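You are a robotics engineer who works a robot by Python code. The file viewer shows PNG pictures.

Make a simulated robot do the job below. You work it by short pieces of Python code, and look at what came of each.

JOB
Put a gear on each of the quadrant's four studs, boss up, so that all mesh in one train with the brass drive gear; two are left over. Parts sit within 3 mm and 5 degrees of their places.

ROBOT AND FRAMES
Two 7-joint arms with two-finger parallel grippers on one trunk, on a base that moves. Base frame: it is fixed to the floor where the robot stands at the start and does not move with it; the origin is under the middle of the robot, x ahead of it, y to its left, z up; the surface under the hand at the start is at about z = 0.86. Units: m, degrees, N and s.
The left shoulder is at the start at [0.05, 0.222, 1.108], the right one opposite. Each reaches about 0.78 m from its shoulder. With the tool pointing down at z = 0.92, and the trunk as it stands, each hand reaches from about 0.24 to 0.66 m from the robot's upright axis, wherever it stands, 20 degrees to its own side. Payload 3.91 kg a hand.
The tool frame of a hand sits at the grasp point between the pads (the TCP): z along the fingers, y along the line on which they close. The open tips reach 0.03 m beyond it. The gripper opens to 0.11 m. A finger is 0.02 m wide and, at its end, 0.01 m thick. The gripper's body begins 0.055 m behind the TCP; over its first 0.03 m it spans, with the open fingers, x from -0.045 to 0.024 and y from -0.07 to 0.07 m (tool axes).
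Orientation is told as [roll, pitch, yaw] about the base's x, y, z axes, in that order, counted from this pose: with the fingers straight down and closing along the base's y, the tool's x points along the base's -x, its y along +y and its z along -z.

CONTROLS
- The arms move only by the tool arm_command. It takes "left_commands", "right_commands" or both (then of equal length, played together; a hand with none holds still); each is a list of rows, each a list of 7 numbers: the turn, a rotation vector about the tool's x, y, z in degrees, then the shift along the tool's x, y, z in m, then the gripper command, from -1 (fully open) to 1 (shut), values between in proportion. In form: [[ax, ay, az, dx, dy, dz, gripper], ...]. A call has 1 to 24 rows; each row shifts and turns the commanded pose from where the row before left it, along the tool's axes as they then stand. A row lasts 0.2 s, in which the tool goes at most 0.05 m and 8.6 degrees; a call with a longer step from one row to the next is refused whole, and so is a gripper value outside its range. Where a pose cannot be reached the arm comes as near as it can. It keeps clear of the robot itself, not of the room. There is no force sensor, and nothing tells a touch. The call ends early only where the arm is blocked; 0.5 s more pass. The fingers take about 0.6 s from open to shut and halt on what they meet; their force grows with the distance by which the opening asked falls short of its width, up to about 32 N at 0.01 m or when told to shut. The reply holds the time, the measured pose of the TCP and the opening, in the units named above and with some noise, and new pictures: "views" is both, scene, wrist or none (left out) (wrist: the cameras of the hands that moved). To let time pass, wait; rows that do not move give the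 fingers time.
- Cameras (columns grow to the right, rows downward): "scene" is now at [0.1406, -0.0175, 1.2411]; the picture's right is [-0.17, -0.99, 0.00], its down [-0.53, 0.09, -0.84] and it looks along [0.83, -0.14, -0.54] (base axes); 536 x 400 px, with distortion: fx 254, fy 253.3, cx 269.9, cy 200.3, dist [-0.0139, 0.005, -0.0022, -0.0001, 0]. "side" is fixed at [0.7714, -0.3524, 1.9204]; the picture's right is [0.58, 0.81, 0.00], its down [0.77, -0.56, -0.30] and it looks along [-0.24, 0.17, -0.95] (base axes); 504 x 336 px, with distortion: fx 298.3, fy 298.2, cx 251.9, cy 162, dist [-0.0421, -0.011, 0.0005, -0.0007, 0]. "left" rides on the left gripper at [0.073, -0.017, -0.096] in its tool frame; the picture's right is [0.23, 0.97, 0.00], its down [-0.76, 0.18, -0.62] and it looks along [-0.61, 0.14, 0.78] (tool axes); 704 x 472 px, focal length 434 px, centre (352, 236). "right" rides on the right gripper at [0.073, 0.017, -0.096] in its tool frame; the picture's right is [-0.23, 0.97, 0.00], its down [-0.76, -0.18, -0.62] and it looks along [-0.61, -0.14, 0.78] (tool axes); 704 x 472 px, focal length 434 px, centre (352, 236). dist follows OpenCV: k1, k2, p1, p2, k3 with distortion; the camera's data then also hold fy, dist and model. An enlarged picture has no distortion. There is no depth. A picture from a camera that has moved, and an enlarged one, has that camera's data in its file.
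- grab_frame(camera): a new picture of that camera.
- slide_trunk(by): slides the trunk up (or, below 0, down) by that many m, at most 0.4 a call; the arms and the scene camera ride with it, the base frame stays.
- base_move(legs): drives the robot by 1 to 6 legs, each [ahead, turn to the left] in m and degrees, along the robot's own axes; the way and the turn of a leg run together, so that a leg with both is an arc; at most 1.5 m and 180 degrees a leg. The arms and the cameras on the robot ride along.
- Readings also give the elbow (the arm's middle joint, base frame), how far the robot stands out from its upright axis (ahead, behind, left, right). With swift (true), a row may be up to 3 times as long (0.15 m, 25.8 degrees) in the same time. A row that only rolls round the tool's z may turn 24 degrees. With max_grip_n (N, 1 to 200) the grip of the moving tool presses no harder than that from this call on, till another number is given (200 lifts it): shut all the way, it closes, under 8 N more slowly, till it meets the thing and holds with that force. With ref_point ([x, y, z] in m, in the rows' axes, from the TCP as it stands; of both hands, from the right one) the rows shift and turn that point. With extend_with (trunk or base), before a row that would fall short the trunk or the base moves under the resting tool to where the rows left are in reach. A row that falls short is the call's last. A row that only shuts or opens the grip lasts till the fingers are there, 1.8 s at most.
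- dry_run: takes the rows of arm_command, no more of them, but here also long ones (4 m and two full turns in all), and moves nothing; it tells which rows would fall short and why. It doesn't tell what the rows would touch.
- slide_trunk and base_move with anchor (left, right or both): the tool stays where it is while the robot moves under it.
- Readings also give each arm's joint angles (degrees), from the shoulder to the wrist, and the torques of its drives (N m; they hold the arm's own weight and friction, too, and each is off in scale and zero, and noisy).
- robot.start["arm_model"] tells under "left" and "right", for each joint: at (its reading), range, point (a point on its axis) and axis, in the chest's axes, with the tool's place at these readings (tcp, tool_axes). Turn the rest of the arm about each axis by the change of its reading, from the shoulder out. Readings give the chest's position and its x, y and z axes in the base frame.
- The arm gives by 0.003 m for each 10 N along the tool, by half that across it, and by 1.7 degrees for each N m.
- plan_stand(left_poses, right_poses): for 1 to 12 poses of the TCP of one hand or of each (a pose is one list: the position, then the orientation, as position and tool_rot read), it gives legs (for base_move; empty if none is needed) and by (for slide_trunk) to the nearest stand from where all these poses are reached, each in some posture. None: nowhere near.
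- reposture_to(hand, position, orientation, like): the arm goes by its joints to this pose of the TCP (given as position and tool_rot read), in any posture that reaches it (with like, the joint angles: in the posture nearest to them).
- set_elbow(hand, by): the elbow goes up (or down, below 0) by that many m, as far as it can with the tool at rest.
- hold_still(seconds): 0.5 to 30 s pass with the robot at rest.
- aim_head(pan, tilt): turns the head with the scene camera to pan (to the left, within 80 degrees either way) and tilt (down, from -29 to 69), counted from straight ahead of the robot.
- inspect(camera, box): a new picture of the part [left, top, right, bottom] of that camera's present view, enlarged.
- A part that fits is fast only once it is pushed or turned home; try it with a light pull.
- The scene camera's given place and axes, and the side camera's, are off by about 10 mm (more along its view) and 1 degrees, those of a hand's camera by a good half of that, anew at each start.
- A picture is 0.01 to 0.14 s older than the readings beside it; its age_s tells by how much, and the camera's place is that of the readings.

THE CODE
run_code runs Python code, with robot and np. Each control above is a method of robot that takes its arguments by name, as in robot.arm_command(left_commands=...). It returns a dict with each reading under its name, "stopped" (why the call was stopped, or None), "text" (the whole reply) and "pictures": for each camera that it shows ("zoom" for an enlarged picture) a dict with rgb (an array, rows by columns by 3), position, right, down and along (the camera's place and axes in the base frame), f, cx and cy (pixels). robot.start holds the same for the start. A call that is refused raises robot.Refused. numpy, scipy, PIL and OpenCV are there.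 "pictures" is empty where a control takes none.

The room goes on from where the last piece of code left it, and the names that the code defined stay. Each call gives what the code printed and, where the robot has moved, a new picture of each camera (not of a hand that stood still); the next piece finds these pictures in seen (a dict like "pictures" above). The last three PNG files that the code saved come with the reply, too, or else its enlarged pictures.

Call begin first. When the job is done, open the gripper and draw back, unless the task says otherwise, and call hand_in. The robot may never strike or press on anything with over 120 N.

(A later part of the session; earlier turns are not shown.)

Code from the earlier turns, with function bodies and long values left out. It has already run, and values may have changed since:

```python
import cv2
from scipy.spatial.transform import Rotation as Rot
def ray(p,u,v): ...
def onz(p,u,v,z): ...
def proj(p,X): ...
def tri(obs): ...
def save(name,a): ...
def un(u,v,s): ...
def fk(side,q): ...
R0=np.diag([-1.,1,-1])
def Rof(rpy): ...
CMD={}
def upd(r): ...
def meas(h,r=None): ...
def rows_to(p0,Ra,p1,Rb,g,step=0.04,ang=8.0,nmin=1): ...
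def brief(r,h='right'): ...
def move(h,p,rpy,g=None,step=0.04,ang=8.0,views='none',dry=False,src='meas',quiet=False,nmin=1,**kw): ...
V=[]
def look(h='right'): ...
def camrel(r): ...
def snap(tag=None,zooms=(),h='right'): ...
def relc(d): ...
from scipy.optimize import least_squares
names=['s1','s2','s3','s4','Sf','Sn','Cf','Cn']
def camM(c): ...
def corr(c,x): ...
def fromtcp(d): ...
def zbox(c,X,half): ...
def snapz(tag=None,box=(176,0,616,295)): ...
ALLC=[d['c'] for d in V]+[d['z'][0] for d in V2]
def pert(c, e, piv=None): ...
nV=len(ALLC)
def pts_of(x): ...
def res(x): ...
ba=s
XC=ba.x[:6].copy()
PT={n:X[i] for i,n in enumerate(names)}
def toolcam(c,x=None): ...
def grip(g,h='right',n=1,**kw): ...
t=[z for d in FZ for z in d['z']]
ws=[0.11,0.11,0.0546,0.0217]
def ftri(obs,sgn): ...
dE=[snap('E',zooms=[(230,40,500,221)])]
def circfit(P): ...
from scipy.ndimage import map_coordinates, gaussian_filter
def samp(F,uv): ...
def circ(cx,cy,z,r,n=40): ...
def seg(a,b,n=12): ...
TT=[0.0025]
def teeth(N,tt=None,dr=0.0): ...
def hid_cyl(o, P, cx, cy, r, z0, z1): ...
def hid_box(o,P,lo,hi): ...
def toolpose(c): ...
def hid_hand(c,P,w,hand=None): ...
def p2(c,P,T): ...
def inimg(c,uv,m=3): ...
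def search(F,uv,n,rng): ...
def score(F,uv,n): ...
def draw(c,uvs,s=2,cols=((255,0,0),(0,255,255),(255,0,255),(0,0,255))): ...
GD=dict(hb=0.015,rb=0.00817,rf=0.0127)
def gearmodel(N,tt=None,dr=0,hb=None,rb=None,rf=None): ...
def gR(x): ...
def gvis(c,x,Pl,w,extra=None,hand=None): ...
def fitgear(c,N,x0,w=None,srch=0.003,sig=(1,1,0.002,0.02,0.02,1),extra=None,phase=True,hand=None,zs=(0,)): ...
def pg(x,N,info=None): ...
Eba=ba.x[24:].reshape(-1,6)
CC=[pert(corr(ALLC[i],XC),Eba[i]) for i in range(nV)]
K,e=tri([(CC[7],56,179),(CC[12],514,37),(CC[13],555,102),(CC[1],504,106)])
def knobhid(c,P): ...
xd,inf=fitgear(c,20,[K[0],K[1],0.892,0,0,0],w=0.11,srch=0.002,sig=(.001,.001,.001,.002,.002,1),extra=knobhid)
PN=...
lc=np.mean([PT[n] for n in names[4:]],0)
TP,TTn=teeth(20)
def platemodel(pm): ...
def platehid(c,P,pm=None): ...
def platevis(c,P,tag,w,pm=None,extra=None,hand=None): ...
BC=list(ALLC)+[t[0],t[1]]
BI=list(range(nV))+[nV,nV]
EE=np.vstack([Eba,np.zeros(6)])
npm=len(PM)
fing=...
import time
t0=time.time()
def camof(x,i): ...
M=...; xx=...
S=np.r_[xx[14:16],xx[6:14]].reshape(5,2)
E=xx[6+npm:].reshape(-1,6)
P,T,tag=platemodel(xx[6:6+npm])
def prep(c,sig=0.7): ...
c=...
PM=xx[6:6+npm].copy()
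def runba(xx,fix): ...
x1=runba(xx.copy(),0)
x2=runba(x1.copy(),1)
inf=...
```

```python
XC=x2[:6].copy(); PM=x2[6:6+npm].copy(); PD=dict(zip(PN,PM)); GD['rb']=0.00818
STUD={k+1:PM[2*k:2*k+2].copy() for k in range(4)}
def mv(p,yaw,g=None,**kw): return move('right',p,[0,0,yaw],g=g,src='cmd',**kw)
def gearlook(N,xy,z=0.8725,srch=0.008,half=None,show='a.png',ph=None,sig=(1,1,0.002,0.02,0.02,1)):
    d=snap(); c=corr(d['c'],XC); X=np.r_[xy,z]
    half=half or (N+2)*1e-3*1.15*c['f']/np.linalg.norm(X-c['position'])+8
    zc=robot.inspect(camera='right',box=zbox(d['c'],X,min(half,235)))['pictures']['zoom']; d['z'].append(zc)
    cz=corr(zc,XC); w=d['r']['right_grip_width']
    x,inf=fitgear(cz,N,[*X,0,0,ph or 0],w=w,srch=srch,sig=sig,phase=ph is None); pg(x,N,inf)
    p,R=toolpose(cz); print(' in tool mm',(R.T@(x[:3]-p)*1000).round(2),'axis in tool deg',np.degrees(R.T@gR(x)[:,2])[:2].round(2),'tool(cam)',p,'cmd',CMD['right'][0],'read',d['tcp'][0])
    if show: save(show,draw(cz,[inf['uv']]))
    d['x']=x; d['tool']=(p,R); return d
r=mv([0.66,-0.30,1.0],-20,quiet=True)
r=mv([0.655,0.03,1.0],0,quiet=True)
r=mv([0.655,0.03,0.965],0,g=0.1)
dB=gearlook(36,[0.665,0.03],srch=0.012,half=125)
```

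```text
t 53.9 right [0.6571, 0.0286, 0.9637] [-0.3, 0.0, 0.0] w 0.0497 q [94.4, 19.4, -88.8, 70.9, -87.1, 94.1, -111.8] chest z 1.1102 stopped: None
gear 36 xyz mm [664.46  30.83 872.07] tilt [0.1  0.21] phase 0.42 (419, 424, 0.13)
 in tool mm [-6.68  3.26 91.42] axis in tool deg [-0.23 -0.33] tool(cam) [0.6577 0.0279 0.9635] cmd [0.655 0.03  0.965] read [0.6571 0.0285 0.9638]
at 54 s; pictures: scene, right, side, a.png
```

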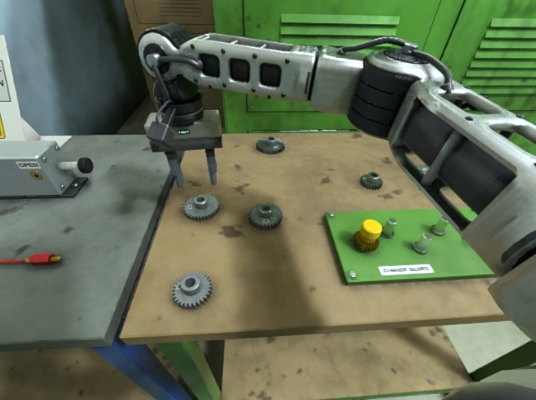

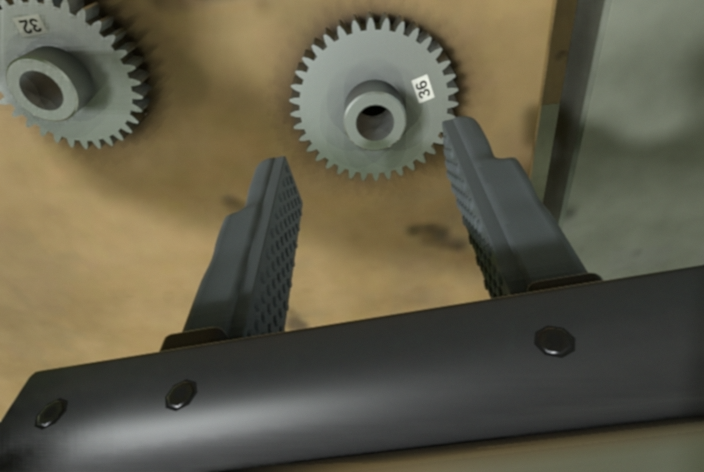

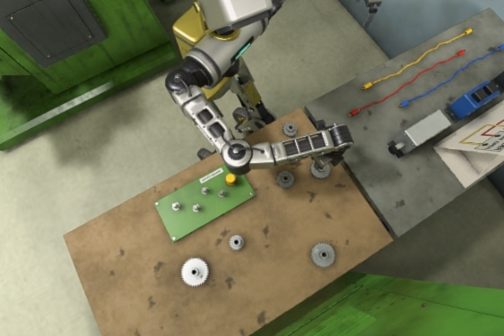

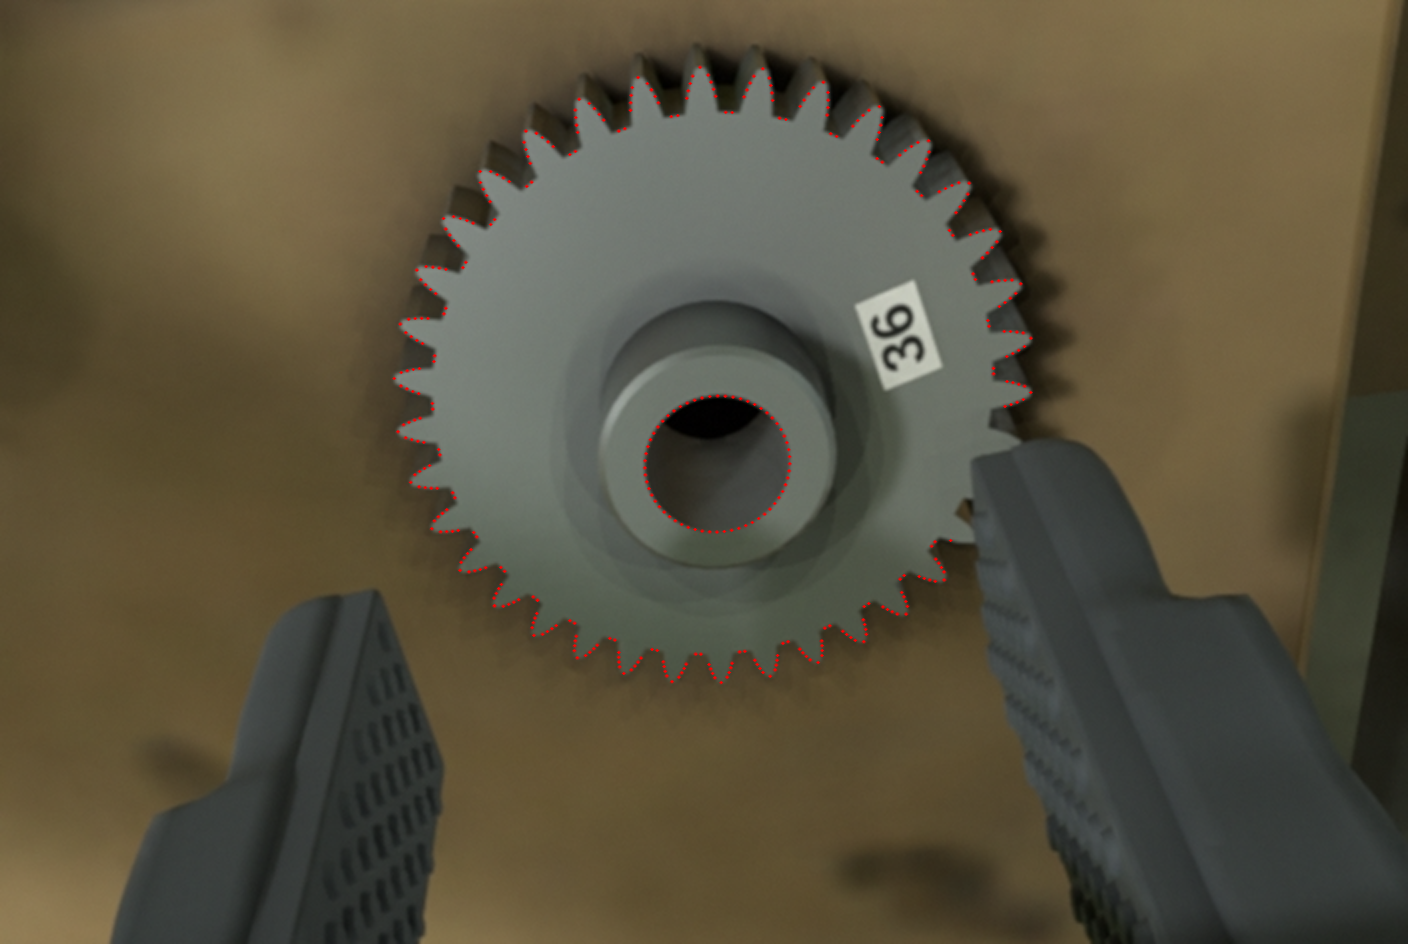

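```python
def rel(dp=(0,0,0),dr=(0,0,0),g=None,step=0.02,ang=8,nmin=1,quiet=False,**kw):
    p,R=CMD['right']; Rn=Rot.from_rotvec(dr,degrees=True).as_matrix()@R
    return move('right',p+np.array(dp),Rot.from_matrix(Rn@R0.T).as_euler('xyz',degrees=True),g=g,src='cmd',step=step,ang=ang,nmin=nmin,quiet=quiet,**kw)
def center(d,h,level=True):
    p,R=d['tool']; x=d['x']; ax=gR(x)[:,2]
    dr=np.degrees(np.cross(-R[:,2],(ax+[0,0,1])/2)) if level else np.zeros(3)
    dp=x[:3]+[0,0,h]-p
    print('  corr mm',(dp*1000).round(2),'deg',dr.round(2))
    return rel(dp,dr,nmin=2)
center(dB,0.05)
dB=gearlook(36,dB['x'][:2],srch=0.002,ph=dB['x'][5])
```

```text
corr mm [  6.72   2.9  -41.43] deg [ 0.28  0.12 -0.  ]
t 55.4 right [0.6621, 0.034, 0.9203] [0.1, -0.1, 0.0] w 0.0497 q [90.4, 18.8, -90.5, 69.8, -89.6, 89.7, -112.5] chest z 1.1102 stopped: None
gear 36 xyz mm [664.41  32.95 871.83] tilt [0.03 0.13] phase 0.45 (276, 342, 0.12)
 in tool mm [-2.65 -1.46 49.41] axis in tool deg [-0.18  0.08] tool(cam) [0.6617 0.0343 0.9212] cmd [0.6617 0.0329 0.9236] read [0.6621 0.0339 0.9205]
at 56 s; pictures: scene, right, side, a.png
```

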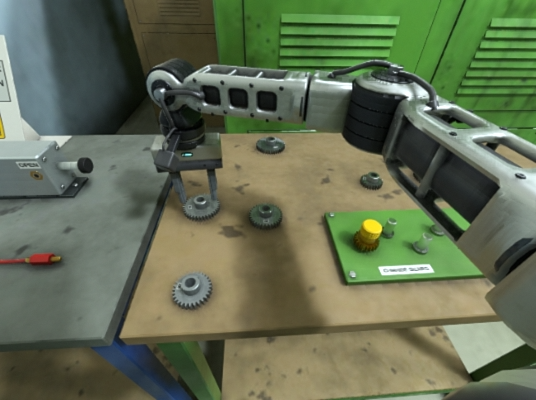

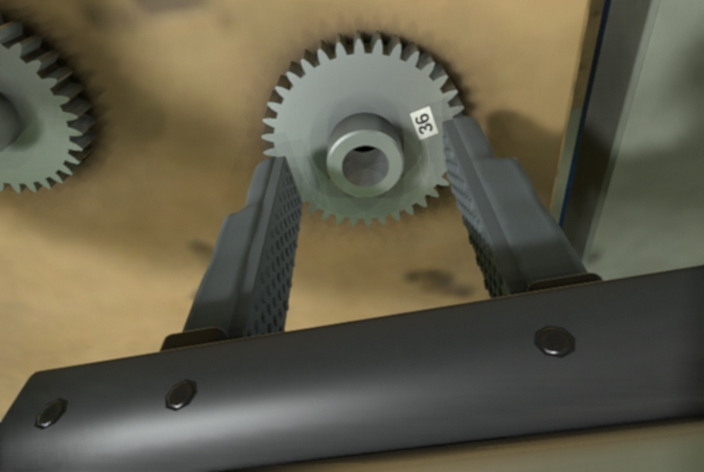

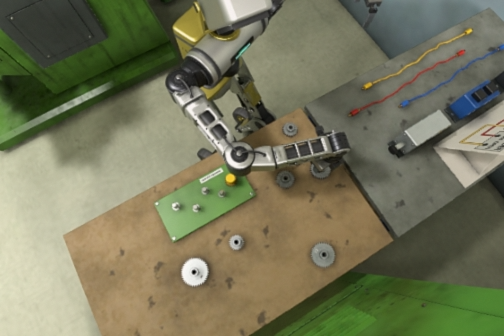

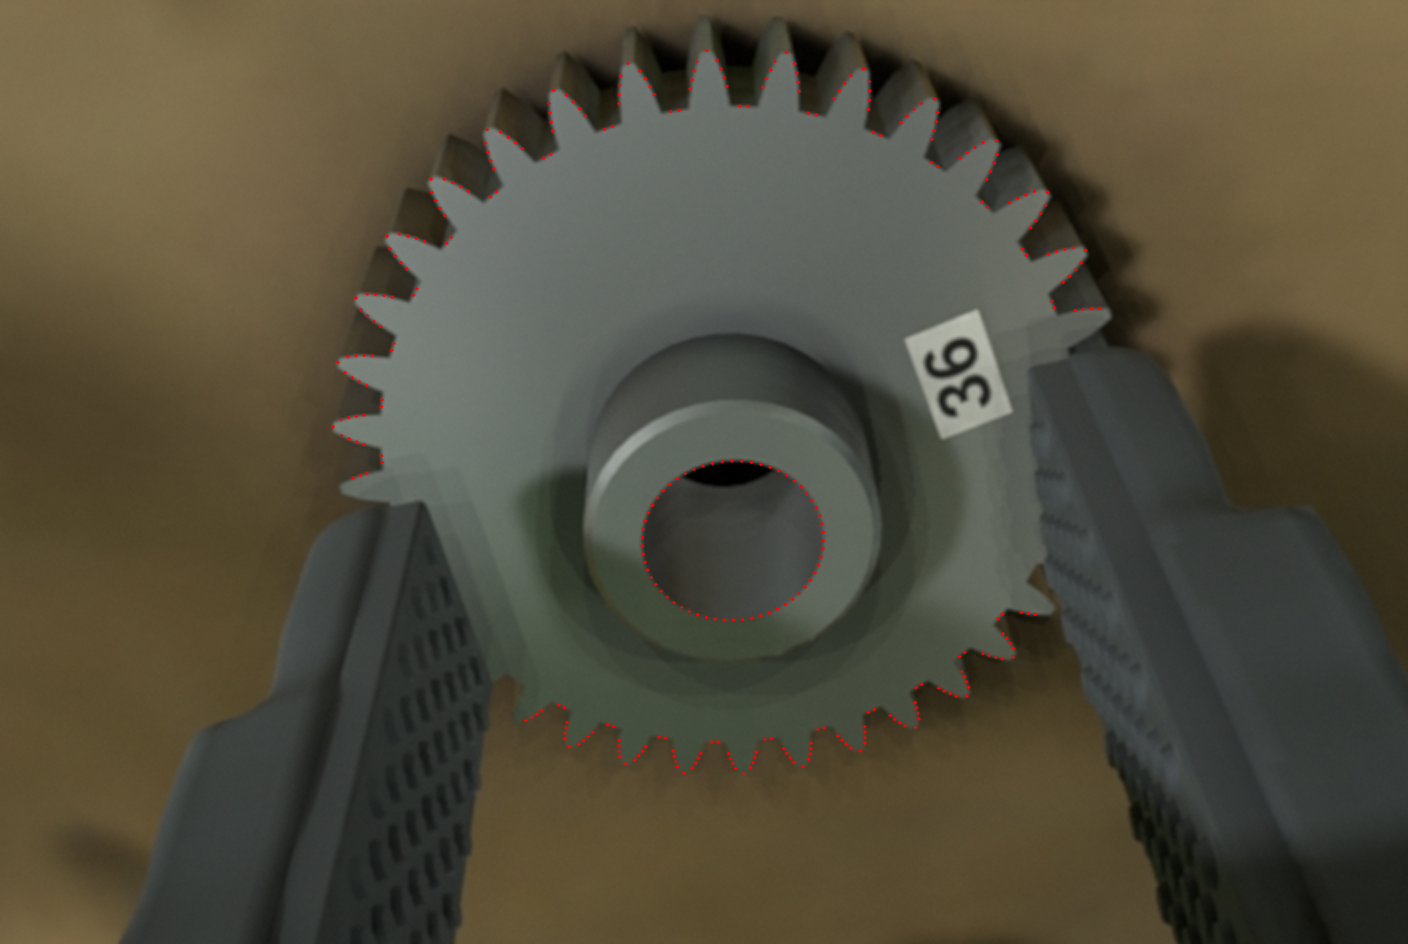

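```python
for h in (0.05,0.05,0.042,0.036,0.032):
    center(dB,h)
    dB=gearlook(36,dB['x'][:2],srch=0.002,ph=dB['x'][5],show=None)
```

```text
corr mm [ 2.69 -1.36  0.59] deg [-0.1   0.12  0.  ]
t 56.7 right [0.6629, 0.0323, 0.9219] [0.2, 0.3, 0.1] w 0.0497 q [90.3, 18.5, -90.3, 68.4, -89.2, 89.9, -113.6] chest z 1.1102 stopped: None
gear 36 xyz mm [664.07  32.01 871.84] tilt [0.09 0.07] phase 0.52 (315, 353, 0.12)
 in tool mm [ 0.12 -0.84 49.62] axis in tool deg [0.3  0.15] tool(cam) [0.6645 0.0327 0.9215] cmd [0.6644 0.0315 0.9242] read [0.663  0.0323 0.9219]
  corr mm [-0.44 -0.64  0.38] deg [-0.19 -0.34 -0.  ]
t 57.9 right [0.664, 0.0307, 0.9227] [0.2, -0.1, 0.1] w 0.0497 q [90.4, 18.8, -90.4, 69.2, -89.6, 89.7, -113.1] chest z 1.1102 stopped: None
gear 36 xyz mm [664.09  31.48 871.43] tilt [-0.02  0.24] phase 0.48 (316, 355, 0.12)
 in tool mm [ 0.16  0.14 49.72] axis in tool deg [-0.21  0.07] tool(cam) [0.6643 0.0313 0.9211] cmd [0.664  0.0309 0.9245] read [0.6641 0.0306 0.9228]
  corr mm [-0.18  0.19 -7.72] deg [-0.06  0.09  0.  ]
t 59.1 right [0.6642, 0.0316, 0.9128] [0.1, 0.0, 0.1] w 0.0497 q [89.6, 18.8, -90.8, 69.1, -90.0, 89.0, -113.2] chest z 1.1101 stopped: None
gear 36 xyz mm [664.3   32.7  871.75] tilt [-0.01  0.17] phase 0.47 (275, 334, 0.12)
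 in tool mm [ 0.12  0.18 42.03] axis in tool deg [-0.17  0.08] tool(cam) [0.6644 0.0325 0.9138] cmd [0.6638 0.0311 0.9168] read [0.6641 0.0318 0.9132]
  corr mm [-0.12  0.23 -6.03] deg [-0.08  0.08  0.  ]
t 60.3 right [0.6648, 0.0317, 0.9097] [-0.4, 0.0, 0.0] w 0.0497 q [89.3, 18.4, -91.1, 68.6, -90.3, 88.9, -113.3] chest z 1.1102 stopped: None
gear 36 xyz mm [666.06  31.13 872.2 ] tilt [ 0.1 -0. ] phase 0.55 (263, 330, 0.12)
 in tool mm [ 0.31  0.37 36.81] axis in tool deg [-0.09 -0.43] tool(cam) [0.6663 0.031  0.909 ] cmd [0.6637 0.0313 0.9108] read [0.6647 0.0319 0.9097]
  corr mm [-0.25  0.15 -4.81] deg [0.39 0.09 0.  ]
t 61.4 right [0.6638, 0.0316, 0.9037] [0.2, 0.4, 0.0] w 0.0497 q [88.6, 18.7, -91.0, 68.5, -90.3, 88.1, -113.7] chest z 1.1102 stopped: None
gear 36 xyz mm [664.81  32.12 872.49] tilt [0.05 0.12] phase 0.49 (262, 320, 0.15)
 in tool mm [ 0.2   0.24 31.18] axis in tool deg [0.33 0.14] tool(cam) [0.6653 0.0318 0.9037] cmd [0.6634 0.0315 0.906 ] read [0.6637 0.0314 0.9036]
at 62 s; pictures: scene, right, side, 192_zoom.png, 196_zoom.png, 200_zoom.png
```

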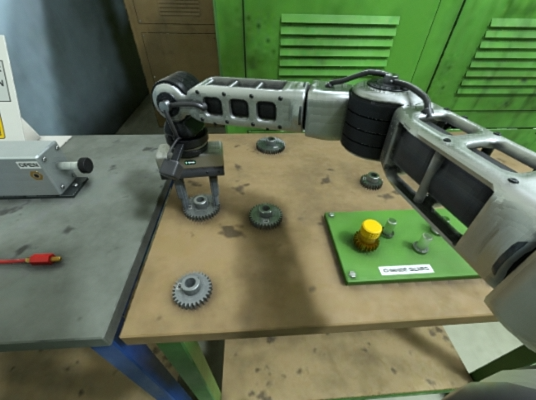

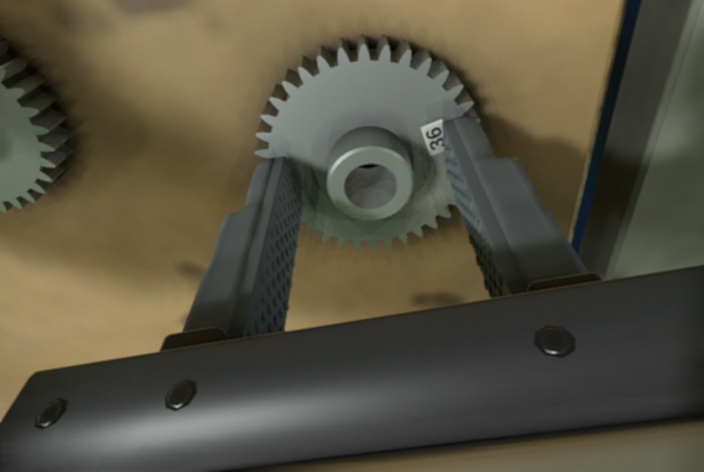

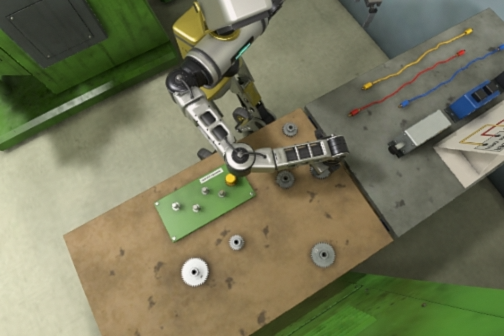

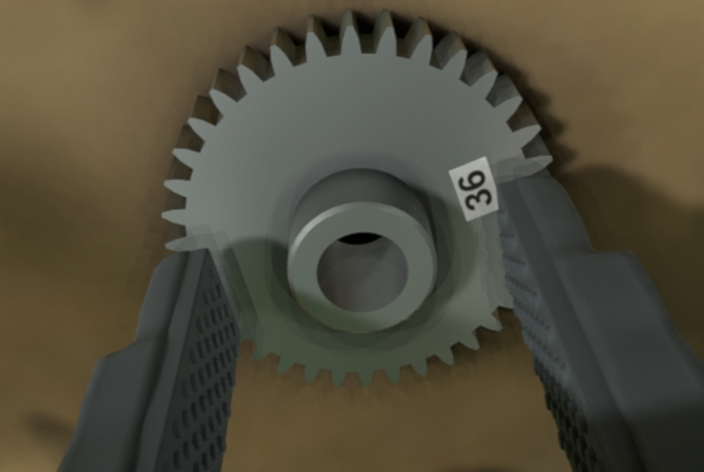

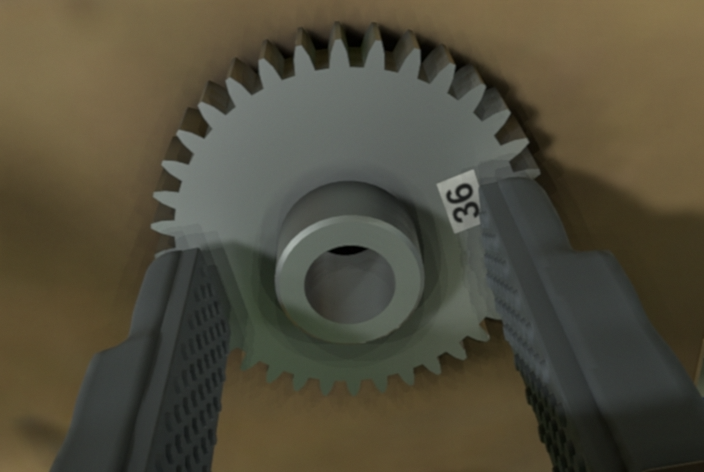

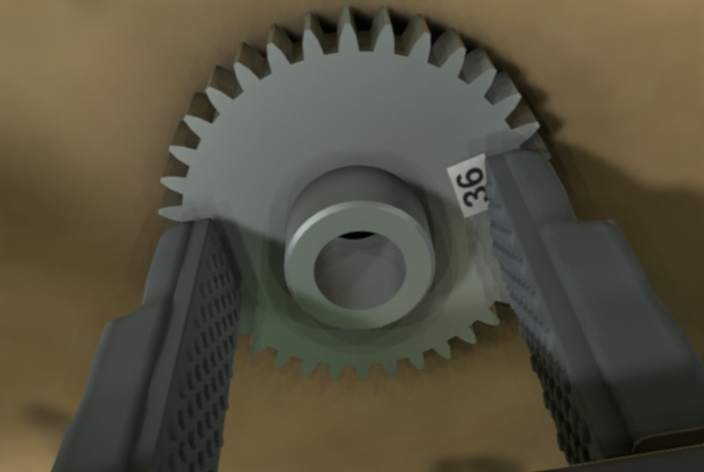

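```python
def heldlook(N,xt,srch=0.002,show='a.png',phase=False):
    # xt: gear pose in the tool frame (pos, R)
    d=snap(); c=corr(d['c'],XC); p,R=toolpose(c); X=p+R@xt[0]; Rg=R@xt[1]
    half=(N+2)*1e-3*1.1*c['f']/np.linalg.norm(X-c['position'])+6
    zc=robot.inspect(camera='right',box=zbox(d['c'],X,min(half,235)))['pictures']['zoom']; d['z'].append(zc)
    cz=corr(zc,XC); w=d['r']['right_grip_width']
    x,inf=fitgear(cz,N,xfrom(X,Rg),w=w,srch=srch,sig=(1,1,0.003,0.05,0.05,1),phase=phase)
    p,R=toolpose(cz); xt2=(R.T@(x[:3]-p),R.T@gR(x)); pg(x,N,inf)
    print(' in tool mm',(xt2[0]*1000).round(2),'axis',np.degrees(xt2[1][:2,2]).round(2),'phase in tool',np.degrees(np.arctan2(xt2[1][1,0],xt2[1][0,0])).round(2),'w',w)
    if show: save(show,draw(cz,[inf['uv']]))
    return xt2,d
def xfrom(X,Rg):
    ax=Rg[:,2]; rv=np.cross([0,0,1],ax); s=np.linalg.norm(rv); rv=rv*(np.arcsin(s)/s if s>1e-9 else 1)
    Q=Rot.from_rotvec(rv).as_matrix().T@Rg
    return np.r_[X,rv[:2],np.arctan2(Q[1,0],Q[0,0])]
def intool(d):
    p,R=d['tool']; return (R.T@(d['x'][:3]-p),R.T@gR(d['x']))
grip(0.42); grip(1,n=2)
xt,d=heldlook(36,intool(dB),show=None)
rel([0,0,0.02],step=0.01); rel([0,0,0.07],step=0.025)
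xt,d=heldlook(36,xt)
```

```text
t 62.5 right [0.6637, 0.0313, 0.9036] [0.2, 0.4, 0.0] w 0.0316 q [88.6, 18.7, -91.0, 68.5, -90.3, 88.1, -113.6] chest z 1.1102 stopped: None
t 63.3 right [0.6637, 0.0313, 0.9037] [0.1, 0.4, 0.0] w 0.0259 q [88.6, 18.6, -91.1, 68.5, -90.3, 88.2, -113.6] chest z 1.1102 stopped: None
gear 36 xyz mm [664.79  31.82 872.43] tilt [0.04 0.12] phase 0.6 (247, 299, 0.13)
 in tool mm [ 0.22 -0.05 31.26] axis [0.33 0.11] phase in tool 179.51 w 0.0259
t 64.7 right [0.6651, 0.0323, 0.9241] [0.2, 0.4, 0.0] w 0.0259 q [90.4, 18.5, -90.1, 68.4, -89.2, 90.1, -113.6] chest z 1.1101 stopped: None
t 65.8 right [0.6646, 0.0312, 0.9935] [0.2, 0.5, 0.0] w 0.0259 q [97.0, 17.7, -87.0, 66.4, -85.5, 97.3, -114.3] chest z 1.1101 stopped: None
gear 36 xyz mm [664.36  31.11 962.3 ] tilt [0.06 0.22] phase 0.65 (293, 299, 0.2)
 in tool mm [ 0.19 -0.04 31.38] axis [0.22 0.11] phase in tool 179.49 w 0.0259
at 66 s; pictures: scene, right, side, a.png
```

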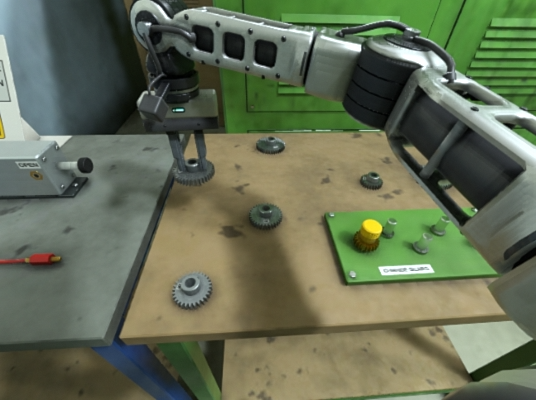

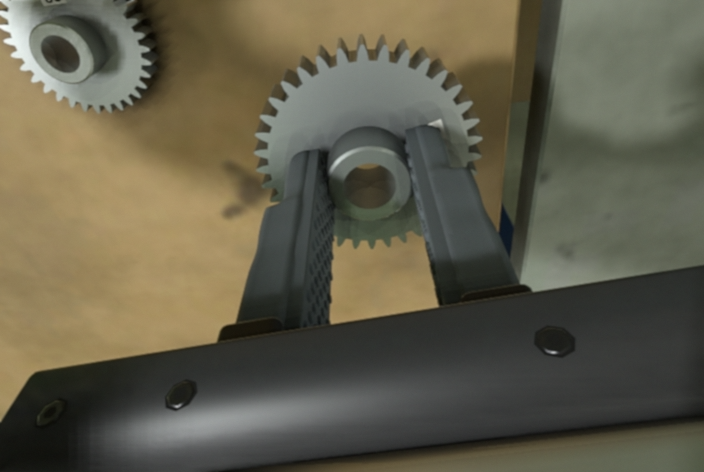

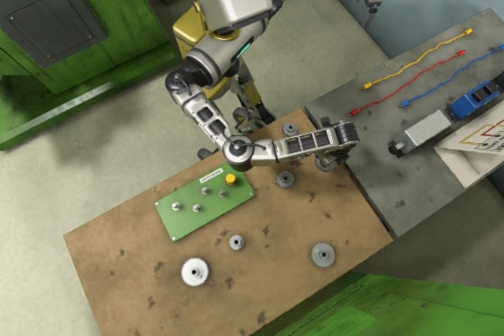

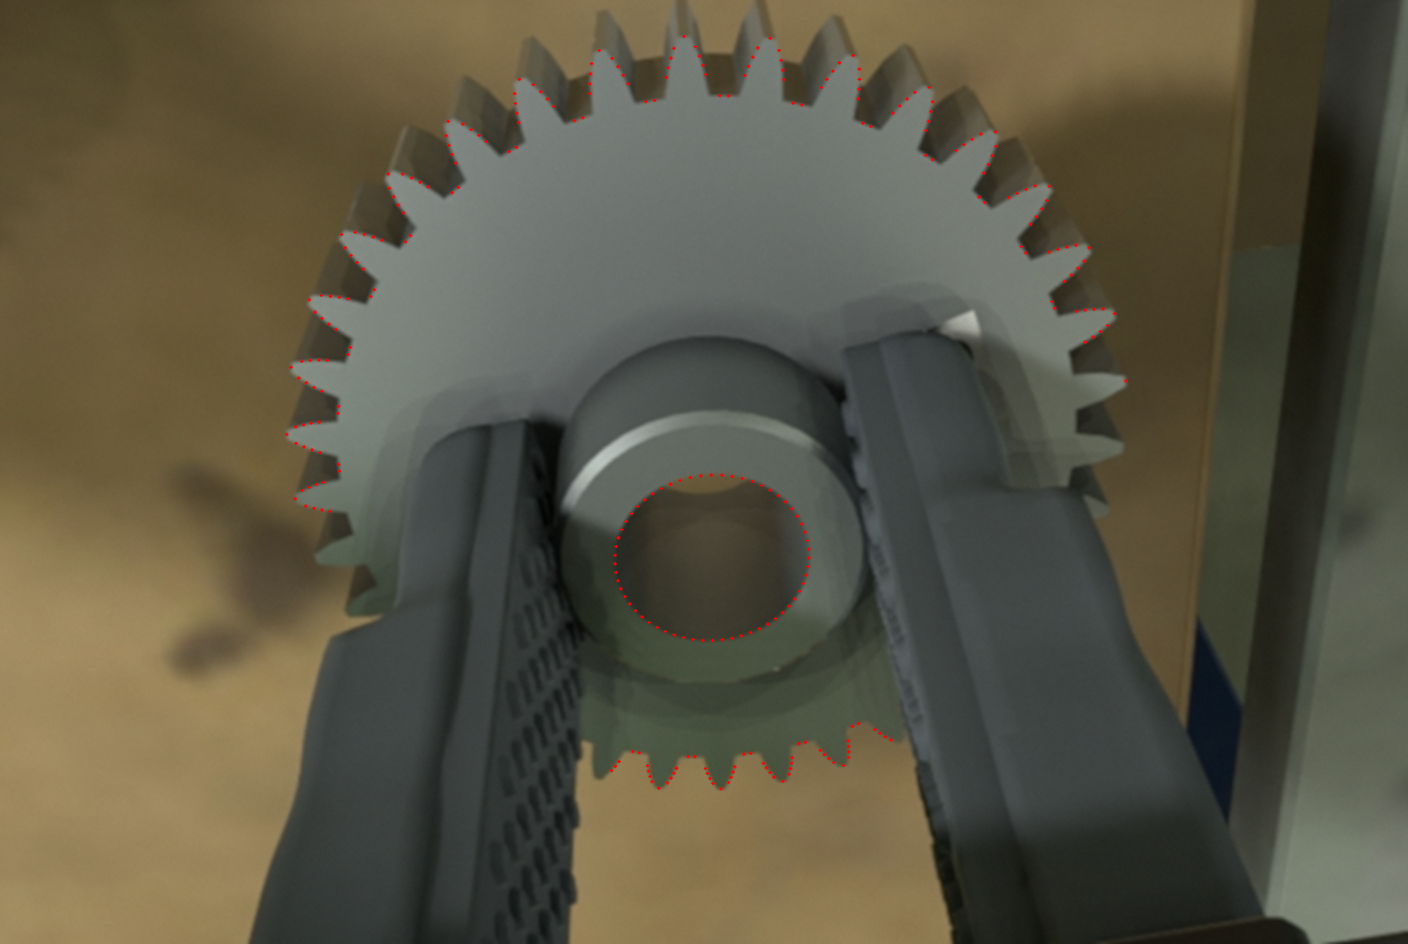

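```python
PP,PTn,PTAG=platemodel(PM)
PLACED={}   # stud -> (N, x)
def scene_feats():
    P,T,tag=[PP],[PTn],[PTAG]
    keep=np.ones(len(PP),bool)
    for k,(N,x) in PLACED.items():
        keep&=PTAG!='c%d'%k
        a,b=teeth(N); R=gR(x); P.append(a@R.T+x[:3]); T.append(b@R.T); tag.append(np.array(['G%d'%k]*len(a)))
    P[0]=PP[keep];T[0]=PTn[keep];tag[0]=PTAG[keep]
    return np.vstack(P),np.vstack(T),np.concatenate(tag)
def occl(held):
    def ex(c,P):
        o=c['position']; m=np.zeros(len(P),bool)
        if held is not None:
            N,xt=held; p,R=toolpose(c); X=p+R@xt[0]
            m|=hid_cyl(o,P,X[0],X[1],(N+2)*1e-3+0.0012,X[2]-0.012,X[2]+0.001)|hid_cyl(o,P,X[0],X[1],0.0145,X[2],X[2]+0.015)
        for k,(N,x) in PLACED.items():
            m|=hid_cyl(o,P,x[0],x[1],(N+2)*1e-3+0.001,x[2]-0.012,x[2])&(P[:,2]<x[2]-0.004)
            m|=hid_cyl(o,P,x[0],x[1],0.0145,x[2],x[2]+0.015)&(P[:,2]<x[2]+0.012)
        return m
    return ex
def simcam(p,R):
    tc=toolcam(V[0]['c']); o=dict(tc); o['position']=p+R@tc['position']; o['right'],o['down'],o['along']=(R@camM(tc)).T; return o
def simvis(k,N,xt,yaws,zs=(0.925,0.906,0.893)):
    P,T,tag=scene_feats()
    for yaw in yaws:
        out=[]
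        for zz in zs:
            R=Rof([0,0,yaw]); X=np.r_[STUD[k],zz]; c=simcam(X-R@xt[0],R)
            m=platevis(c,P,tag,0.026,extra=occl((N,xt))); uv,n=p2(c,P[m],T[m])
            J=np.array([((proj(pert(c,1e-6*e,X),P[m])-uv)*n).sum(1)/1e-6 for e in np.eye(6)]).T
            H=J.T@J/1.0**2+np.diag(1/np.array([.001]*3+[.003]*3)**2); sd=np.sqrt(np.diag(np.linalg.inv(H)))
            u,cn=np.unique(tag[m],return_counts=True)
            out.append(f"{(sd[:3]*1000).round(2)} {''.join(str(a)+' ' for a,b in zip(u,cn) if b>5)}")
        print(yaw,' | '.join(out))
simvis(1,36,xt,range(0,-200,-15))
```

```text
0 [0.06 0.06 0.12] D K c2 c3 o2 o3 t2 t3  | [0.04 0.04 0.1 ] D K c2 c3 o2 o3 t2 t3  | [0.03 0.03 0.07] D K c2 c3 o1 o2 o3 t1 t2 t3 
-15 [0.08 0.06 0.15] D K c2 c3 c4 o2 o3 t2 t3  | [0.05 0.04 0.12] D K c2 c3 c4 o2 o3 t2 t3  | [0.04 0.04 0.1 ] D K c2 c3 o1 o2 o3 t1 t2 t3 
-30 [0.08 0.07 0.2 ] D K L c2 c3 c4 o2 o3 o4 t2 t3 t4  | [0.06 0.07 0.16] D K L c2 c3 c4 o2 o3 o4 t2 t3 t4  | [0.04 0.06 0.13] D K L c2 c3 c4 o1 o2 o3 o4 t1 t2 t3 
-45 [0.08 0.1  0.28] K L c2 c3 c4 o2 o4 t2 t4  | [0.05 0.1  0.23] D K L c2 c3 c4 o2 t2  | [0.04 0.08 0.16] D K L c2 c3 c4 o1 o2 t1 t2 
-60 [0.1  0.14 0.37] K L c2 c4 o2 t2  | [0.06 0.15 0.32] K L c2 o2 t2  | [0.04 0.12 0.21] K L c2 o1 o2 t1 t2 
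-75 [0.11 0.15 0.43] K L c2 c3  | [0.09 0.15 0.37] K L c2  | [0.05 0.12 0.22] K L c2 o1 t1 
-90 [0.09 0.09 0.24] D K L c3  | [0.09 0.08 0.26] D K L  | [0.06 0.07 0.15] D K L o1 t1 
-105 [0.1  0.07 0.24] D K L c3  | [0.12 0.06 0.24] D K L  | [0.07 0.05 0.13] D K L c2 o1 t1 
-120 [0.1  0.06 0.2 ] D K L o2 t2  | [0.1  0.04 0.16] D K L o2 t2  | [0.07 0.03 0.12] D K L c2 o1 t1 
-135 [0.09 0.07 0.16] D K L c3 o2 t2  | [0.09 0.05 0.14] D K L c2 c3 o2  | [0.08 0.03 0.12] D K L c2 c3 o1 t1 
-150 [0.09 0.09 0.13] D K L c3 o2 o3 t3  | [0.09 0.06 0.12] D K L c3 o3 t3  | [0.07 0.04 0.1 ] D K c2 c3 o1 t1 
-165 [0.09 0.11 0.12] D K L c3 c4 o3 t3  | [0.08 0.1  0.11] D K L c3 o3 t3  | [0.06 0.05 0.08] D K L c3 o1 o3 t1 t3 
-180 [0.08 0.13 0.11] D K L c3 o3 t3  | [0.08 0.12 0.1 ] D K L c3 o3 t3  | [0.06 0.05 0.08] D K L c3 o1 o3 t1 
-195 [0.11 0.15 0.12] D L c2 c3 o2 o3 t2 t3  | [0.1  0.12 0.1 ] D L c2 c3 o2 o3 t2 t3  | [0.09 0.06 0.12] D L c2 c3 o1 o2 t1 t2
at 66 s; pictures: none, as the robot has not moved
```

```python
DRV=np.array([PD['dx'],PD['dy'],PD['zd'],0,0,PD['dph']])
def mesh_phase(N1,x1,N2,xy2):
    al=np.arctan2(xy2[1]-x1[1],xy2[0]-x1[0]); u1=(x1[5]-al)*N1/(2*np.pi)
    return al+np.pi+(0.5-u1)*2*np.pi/N2
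def wrap(a,per): return (a+per/2)%per-per/2
BOX=[(20,0,400,255),(324,0,704,255),(190,90,560,338)]
def locate(cs,w,held,e0=None,skip=(),piv=None):
    P,T,tag=scene_feats(); ok=~np.isin(tag,list(skip)); P,T,tag=P[ok],T[ok],tag[ok]
    piv=toolpose(cs[0])[0]+[0,0,-0.04] if piv is None else piv
    ex=occl(held); e=np.zeros(6)
    for c in cs: prep(c)
    # coarse search over a shift
    gs=np.arange(-0.003,0.0031,0.0005); D=np.array([[a,b,z] for a in gs for b in gs for z in (-.002,-.001,0,.001,.002)]); sc=np.zeros(len(D))
    for c in cs:
        m=platevis(c,P,tag,w,extra=ex)
        if m.sum()==0: continue
        uv,n=p2(c,P[m],T[m]); Fb=[gaussian_filter(f,1.0) for f in c['F']]
        wt=np.where(np.char.startswith(tag[m],'D')|np.char.startswith(tag[m],'G'),0.35,1)
        sc+=(score(Fb,proj(c,(P[m][None]-D[:,None]).reshape(-1,3)),np.tile(n,(len(D),1))).reshape(len(D),-1)*wt).sum(1)
    e[:3]=D[sc.argmax()]
    for rng in (0.0008,0.0006,0.0005,0.0004):
        M=[]
        for c in cs:
            cc=pert(c,e,piv); m=platevis(cc,P,tag,w,extra=ex)
            if m.sum()==0: M.append(None); continue
            uv,n=p2(cc,P[m],T[m]); q,g=search(c['F'],uv,n,max(1.5,rng*c['f']/0.17))
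            wt=np.clip((g-4)/16,0,1)*np.where(np.char.startswith(tag[m],'D')|np.char.startswith(tag[m],'G'),0.35,1); M.append((m,q,n,wt))
        def raw(y): return np.concatenate([((proj(pert(c,y,piv),P[a[0]])-a[1])*a[2]).sum(1)*a[3] for c,a in zip(cs,M) if a is not None])
        def f(y):
            r=raw(y)/0.5; return np.r_[np.sign(r)*np.sqrt(np.log1p(r*r))*0.5,y[:3]/0.0012,y[3:]/0.003]
        s=least_squares(f,e,x_scale=[1e-3]*3+[1e-2]*3); e=s.x
    sd=np.sqrt(np.diag(np.linalg.inv(s.jac.T@s.jac))); W=np.concatenate([a[3] for a in M if a is not None]); r=raw(e)
    info=dict(e=e,sd=sd,n=int((W>.3).sum()),mad=float(np.median(abs(r[W>.3]/W[W>.3]))),uv=[None if a is None else proj(pert(c,e,piv),P[a[0]]) for c,a in zip(cs,M)])
    return [pert(c,e,piv) for c in cs],info
def nb(k): return (20,DRV) if k==1 else PLACED[k-1]
def check(k,N,show=True,skip=(),held=True,srch=0.001):
    global xt
    d=snap(zooms=BOX); w=d['r']['right_grip_width']; cs=[corr(z,XC) for z in d['z']]
    cs,inf=locate(cs,w,(N,xt),skip=skip)
    c=corr(d['c'],XC); p,R=toolpose(cs[0]); X=p+R@xt[0]
    half=(N+2)*1e-3*1.1*c['f']/np.linalg.norm(X-c['position'])+6
    zc=robot.inspect(camera='right',box=zbox(d['c'],toolpose(c)[0]+toolpose(c)[1]@xt[0],min(half,235)))['pictures']['zoom']
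    cz=dict(zc); 
    for a in ('position','right','down','along'): cz[a]=cs[0][a]
    x,gi=fitgear(cz,N,xfrom(X,R@xt[1]),w=w,srch=srch,sig=(1,1,0.003,0.05,0.05,1),phase=False,zs=(0,-.001,-.002,-.003))
    xt=(R.T@(x[:3]-p),R.T@gR(x))
    ax=gR(x)[:,2]; bot=x[:3]-0.012*ax
    N1,x1=nb(k); dph=np.degrees(wrap(x[5]-mesh_phase(N1,x1,N,STUD[k]),2*np.pi/N))
    print(f"  bottom err mm {((bot[:2]-STUD[k])*1000).round(2)} above seat {(bot[2]-PD['zc'])*1000:.2f} (stud top 30.1) tilt {np.degrees(x[3:5]).round(2)} phase err {dph:.2f} | in tool {(xt[0]*1000).round(2)} ax {np.degrees(xt[1][:2,2]).round(2)} | loc e {(inf['e'][:3]*1000).round(1)} sd {(inf['sd'][:3]*1000).round(2)} n {inf['n']} mad {inf['mad']:.2f} gear {gi['n']} {gi['mad']:.2f} | tool-cmd {((p-CMD['right'][0])*1000).round(1)}")
    if show:
        tl=[draw(c,[u] if u is not None else [],s=1) for c,u in zip(cs,inf['uv'])]+[draw(cz,[gi['uv']],s=1)]
        tl=[cv2.resize(a,(704,472)) for a in tl]
        save('a.png',np.vstack([np.hstack(tl[:2]),np.hstack(tl[2:])]))
    d.update(x=x,bot=bot,dph=dph,tool=(p,R),k=k,N=N,cs=cs,cz=cz); return d
def aim(d,h,gain=1.0,rot=1.0,step=0.01,nmin=2,**kw):
    # bring the gear's bottom centre to h above the seat, level and in phase
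    x=d['x']; p,R=d['tool']; dr=np.array([-np.degrees(x[3]),-np.degrees(x[4]),-d['dph']])*rot
    Q=Rot.from_rotvec(dr,degrees=True).as_matrix(); bot=p+Q@(d['bot']-p)
    dp=np.r_[STUD[d['k']],PD['zc']+h]-bot; dp[:2]*=gain
    print('corr mm',(dp*1000).round(2),'deg',dr.round(2))
    return rel(dp,dr,step=step,nmin=nmin,quiet=True,**kw)
mv([0.60,-0.15,1.005],-15,step=0.03,quiet=True)
mv([*STUD[1],0.995],-30,step=0.03)
d=check(1,36)
```

```text
t 69.8 right [0.5322, -0.3142, 0.9912] [-0.1, 0.0, -30.1] w 0.0259 q [96.9, 90.5, -82.2, 122.8, -82.0, 102.6, -100.1] chest z 1.1132 stopped: None
  bottom err mm [0.61 0.29] above seat 69.46 (stud top 30.1) tilt [-0.48 -0.06] phase err 2.10 | in tool [ 0.21 -0.04 31.33] ax [0.29 0.19] | loc e [0.5 0.4 0.1] sd [0.08 0.07 0.21] n 283 mad 0.14 gear 267 0.16 | tool-cmd [ 0.9  0.4 -2.8]
at 70 s; pictures: scene, right, side, a.png
```

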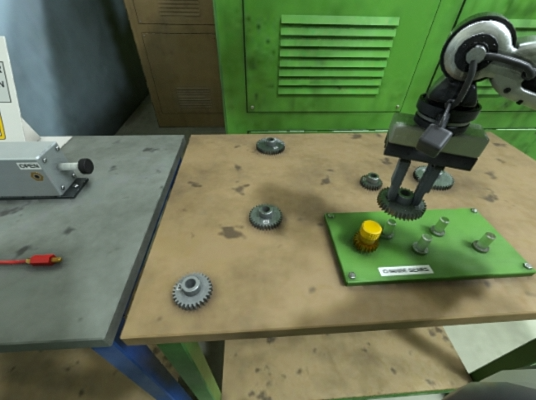

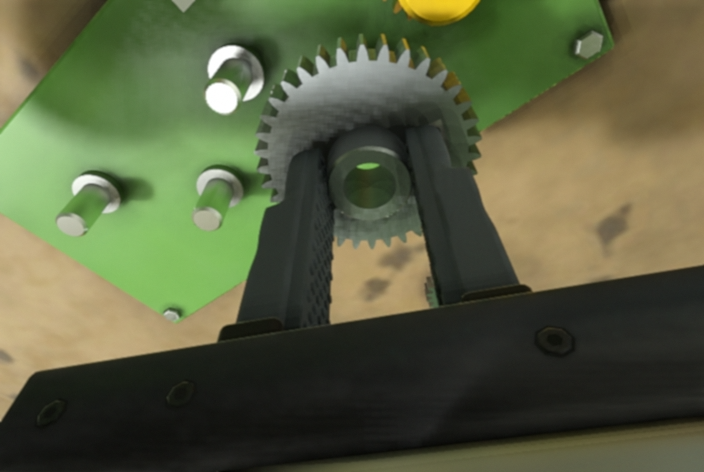

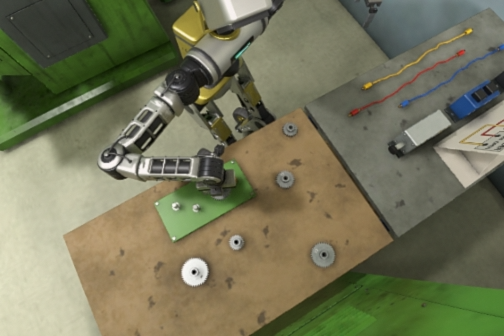

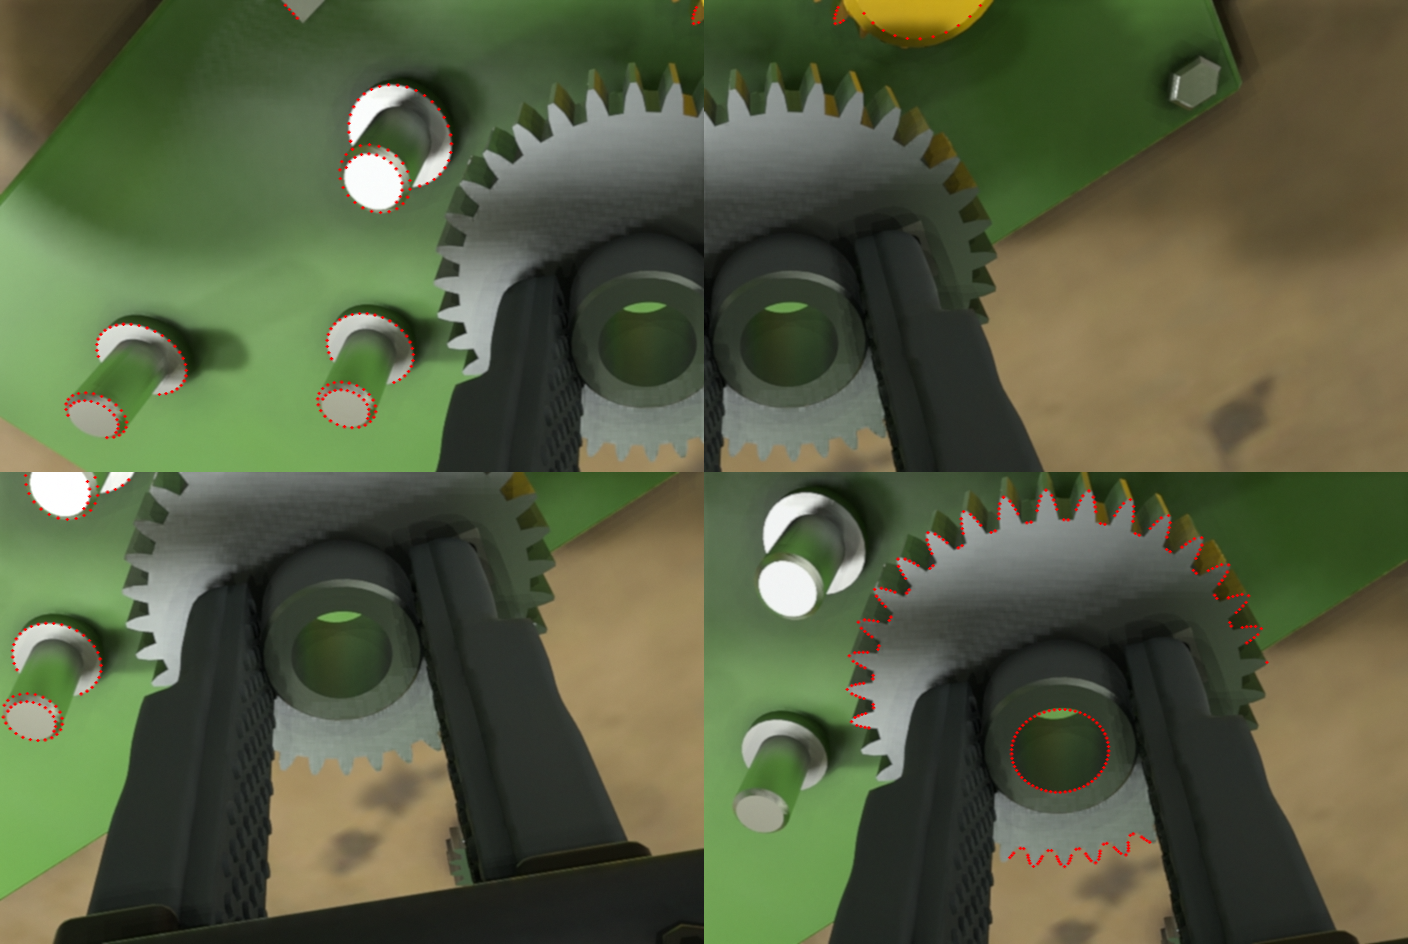

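```python
for h in (0.052,0.048,0.04,0.033):
    aim(d,h); d=check(1,36)
    if np.linalg.norm(d['bot'][:2]-STUD[1])>0.0013 and h<0.05: print('off'); break
```

```text
corr mm [ -0.57  -0.67 -17.47] deg [ 0.48  0.06 -2.1 ]
  bottom err mm [ 0.42 -0.28] above seat 52.27 (stud top 30.1) tilt [-0.14 -0.05] phase err 0.30 | in tool [ 0.21 -0.03 31.32] ax [0.28 0.15] | loc e [0.3 0.3 0.7] sd [0.06 0.06 0.18] n 276 mad 0.17 gear 272 0.15 | tool-cmd [ 1.2  0.3 -2.6]
corr mm [-0.38  0.17 -4.27] deg [ 0.14  0.05 -0.3 ]
  bottom err mm [ 0.31 -0.16] above seat 47.86 (stud top 30.1) tilt [ 0.39 -0.16] phase err -0.17 | in tool [ 0.23 -0.03 31.29] ax [0.31 0.12] | loc e [ 1.   0.2 -0.1] sd [0.06 0.06 0.17] n 255 mad 0.18 gear 270 0.15 | tool-cmd [ 1.5 -0.2 -2.7]
corr mm [-0.19  0.46 -7.86] deg [-0.39  0.16  0.17]
  bottom err mm [-0.19  0.41] above seat 40.49 (stud top 30.1) tilt [-0.08 -0.04] phase err -0.16 | in tool [ 0.22 -0.04 31.28] ax [0.27 0.12] | loc e [-1.4  0.1 -1. ] sd [0.05 0.06 0.16] n 229 mad 0.15 gear 272 0.15 | tool-cmd [ 1.2  0.3 -2.3]
corr mm [ 0.22 -0.47 -7.49] deg [0.08 0.04 0.16]
  bottom err mm [0.01 0.15] above seat 33.54 (stud top 30.1) tilt [-0.02  0.32] phase err 0.19 | in tool [ 0.22 -0.03 31.28] ax [0.29 0.13] | loc e [ 0.3  0.3 -0.1] sd [0.05 0.06 0.15] n 223 mad 0.19 gear 276 0.15 | tool-cmd [ 1.5  0.4 -1.7]
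at 75 s; pictures: scene, right, side, a.png
```

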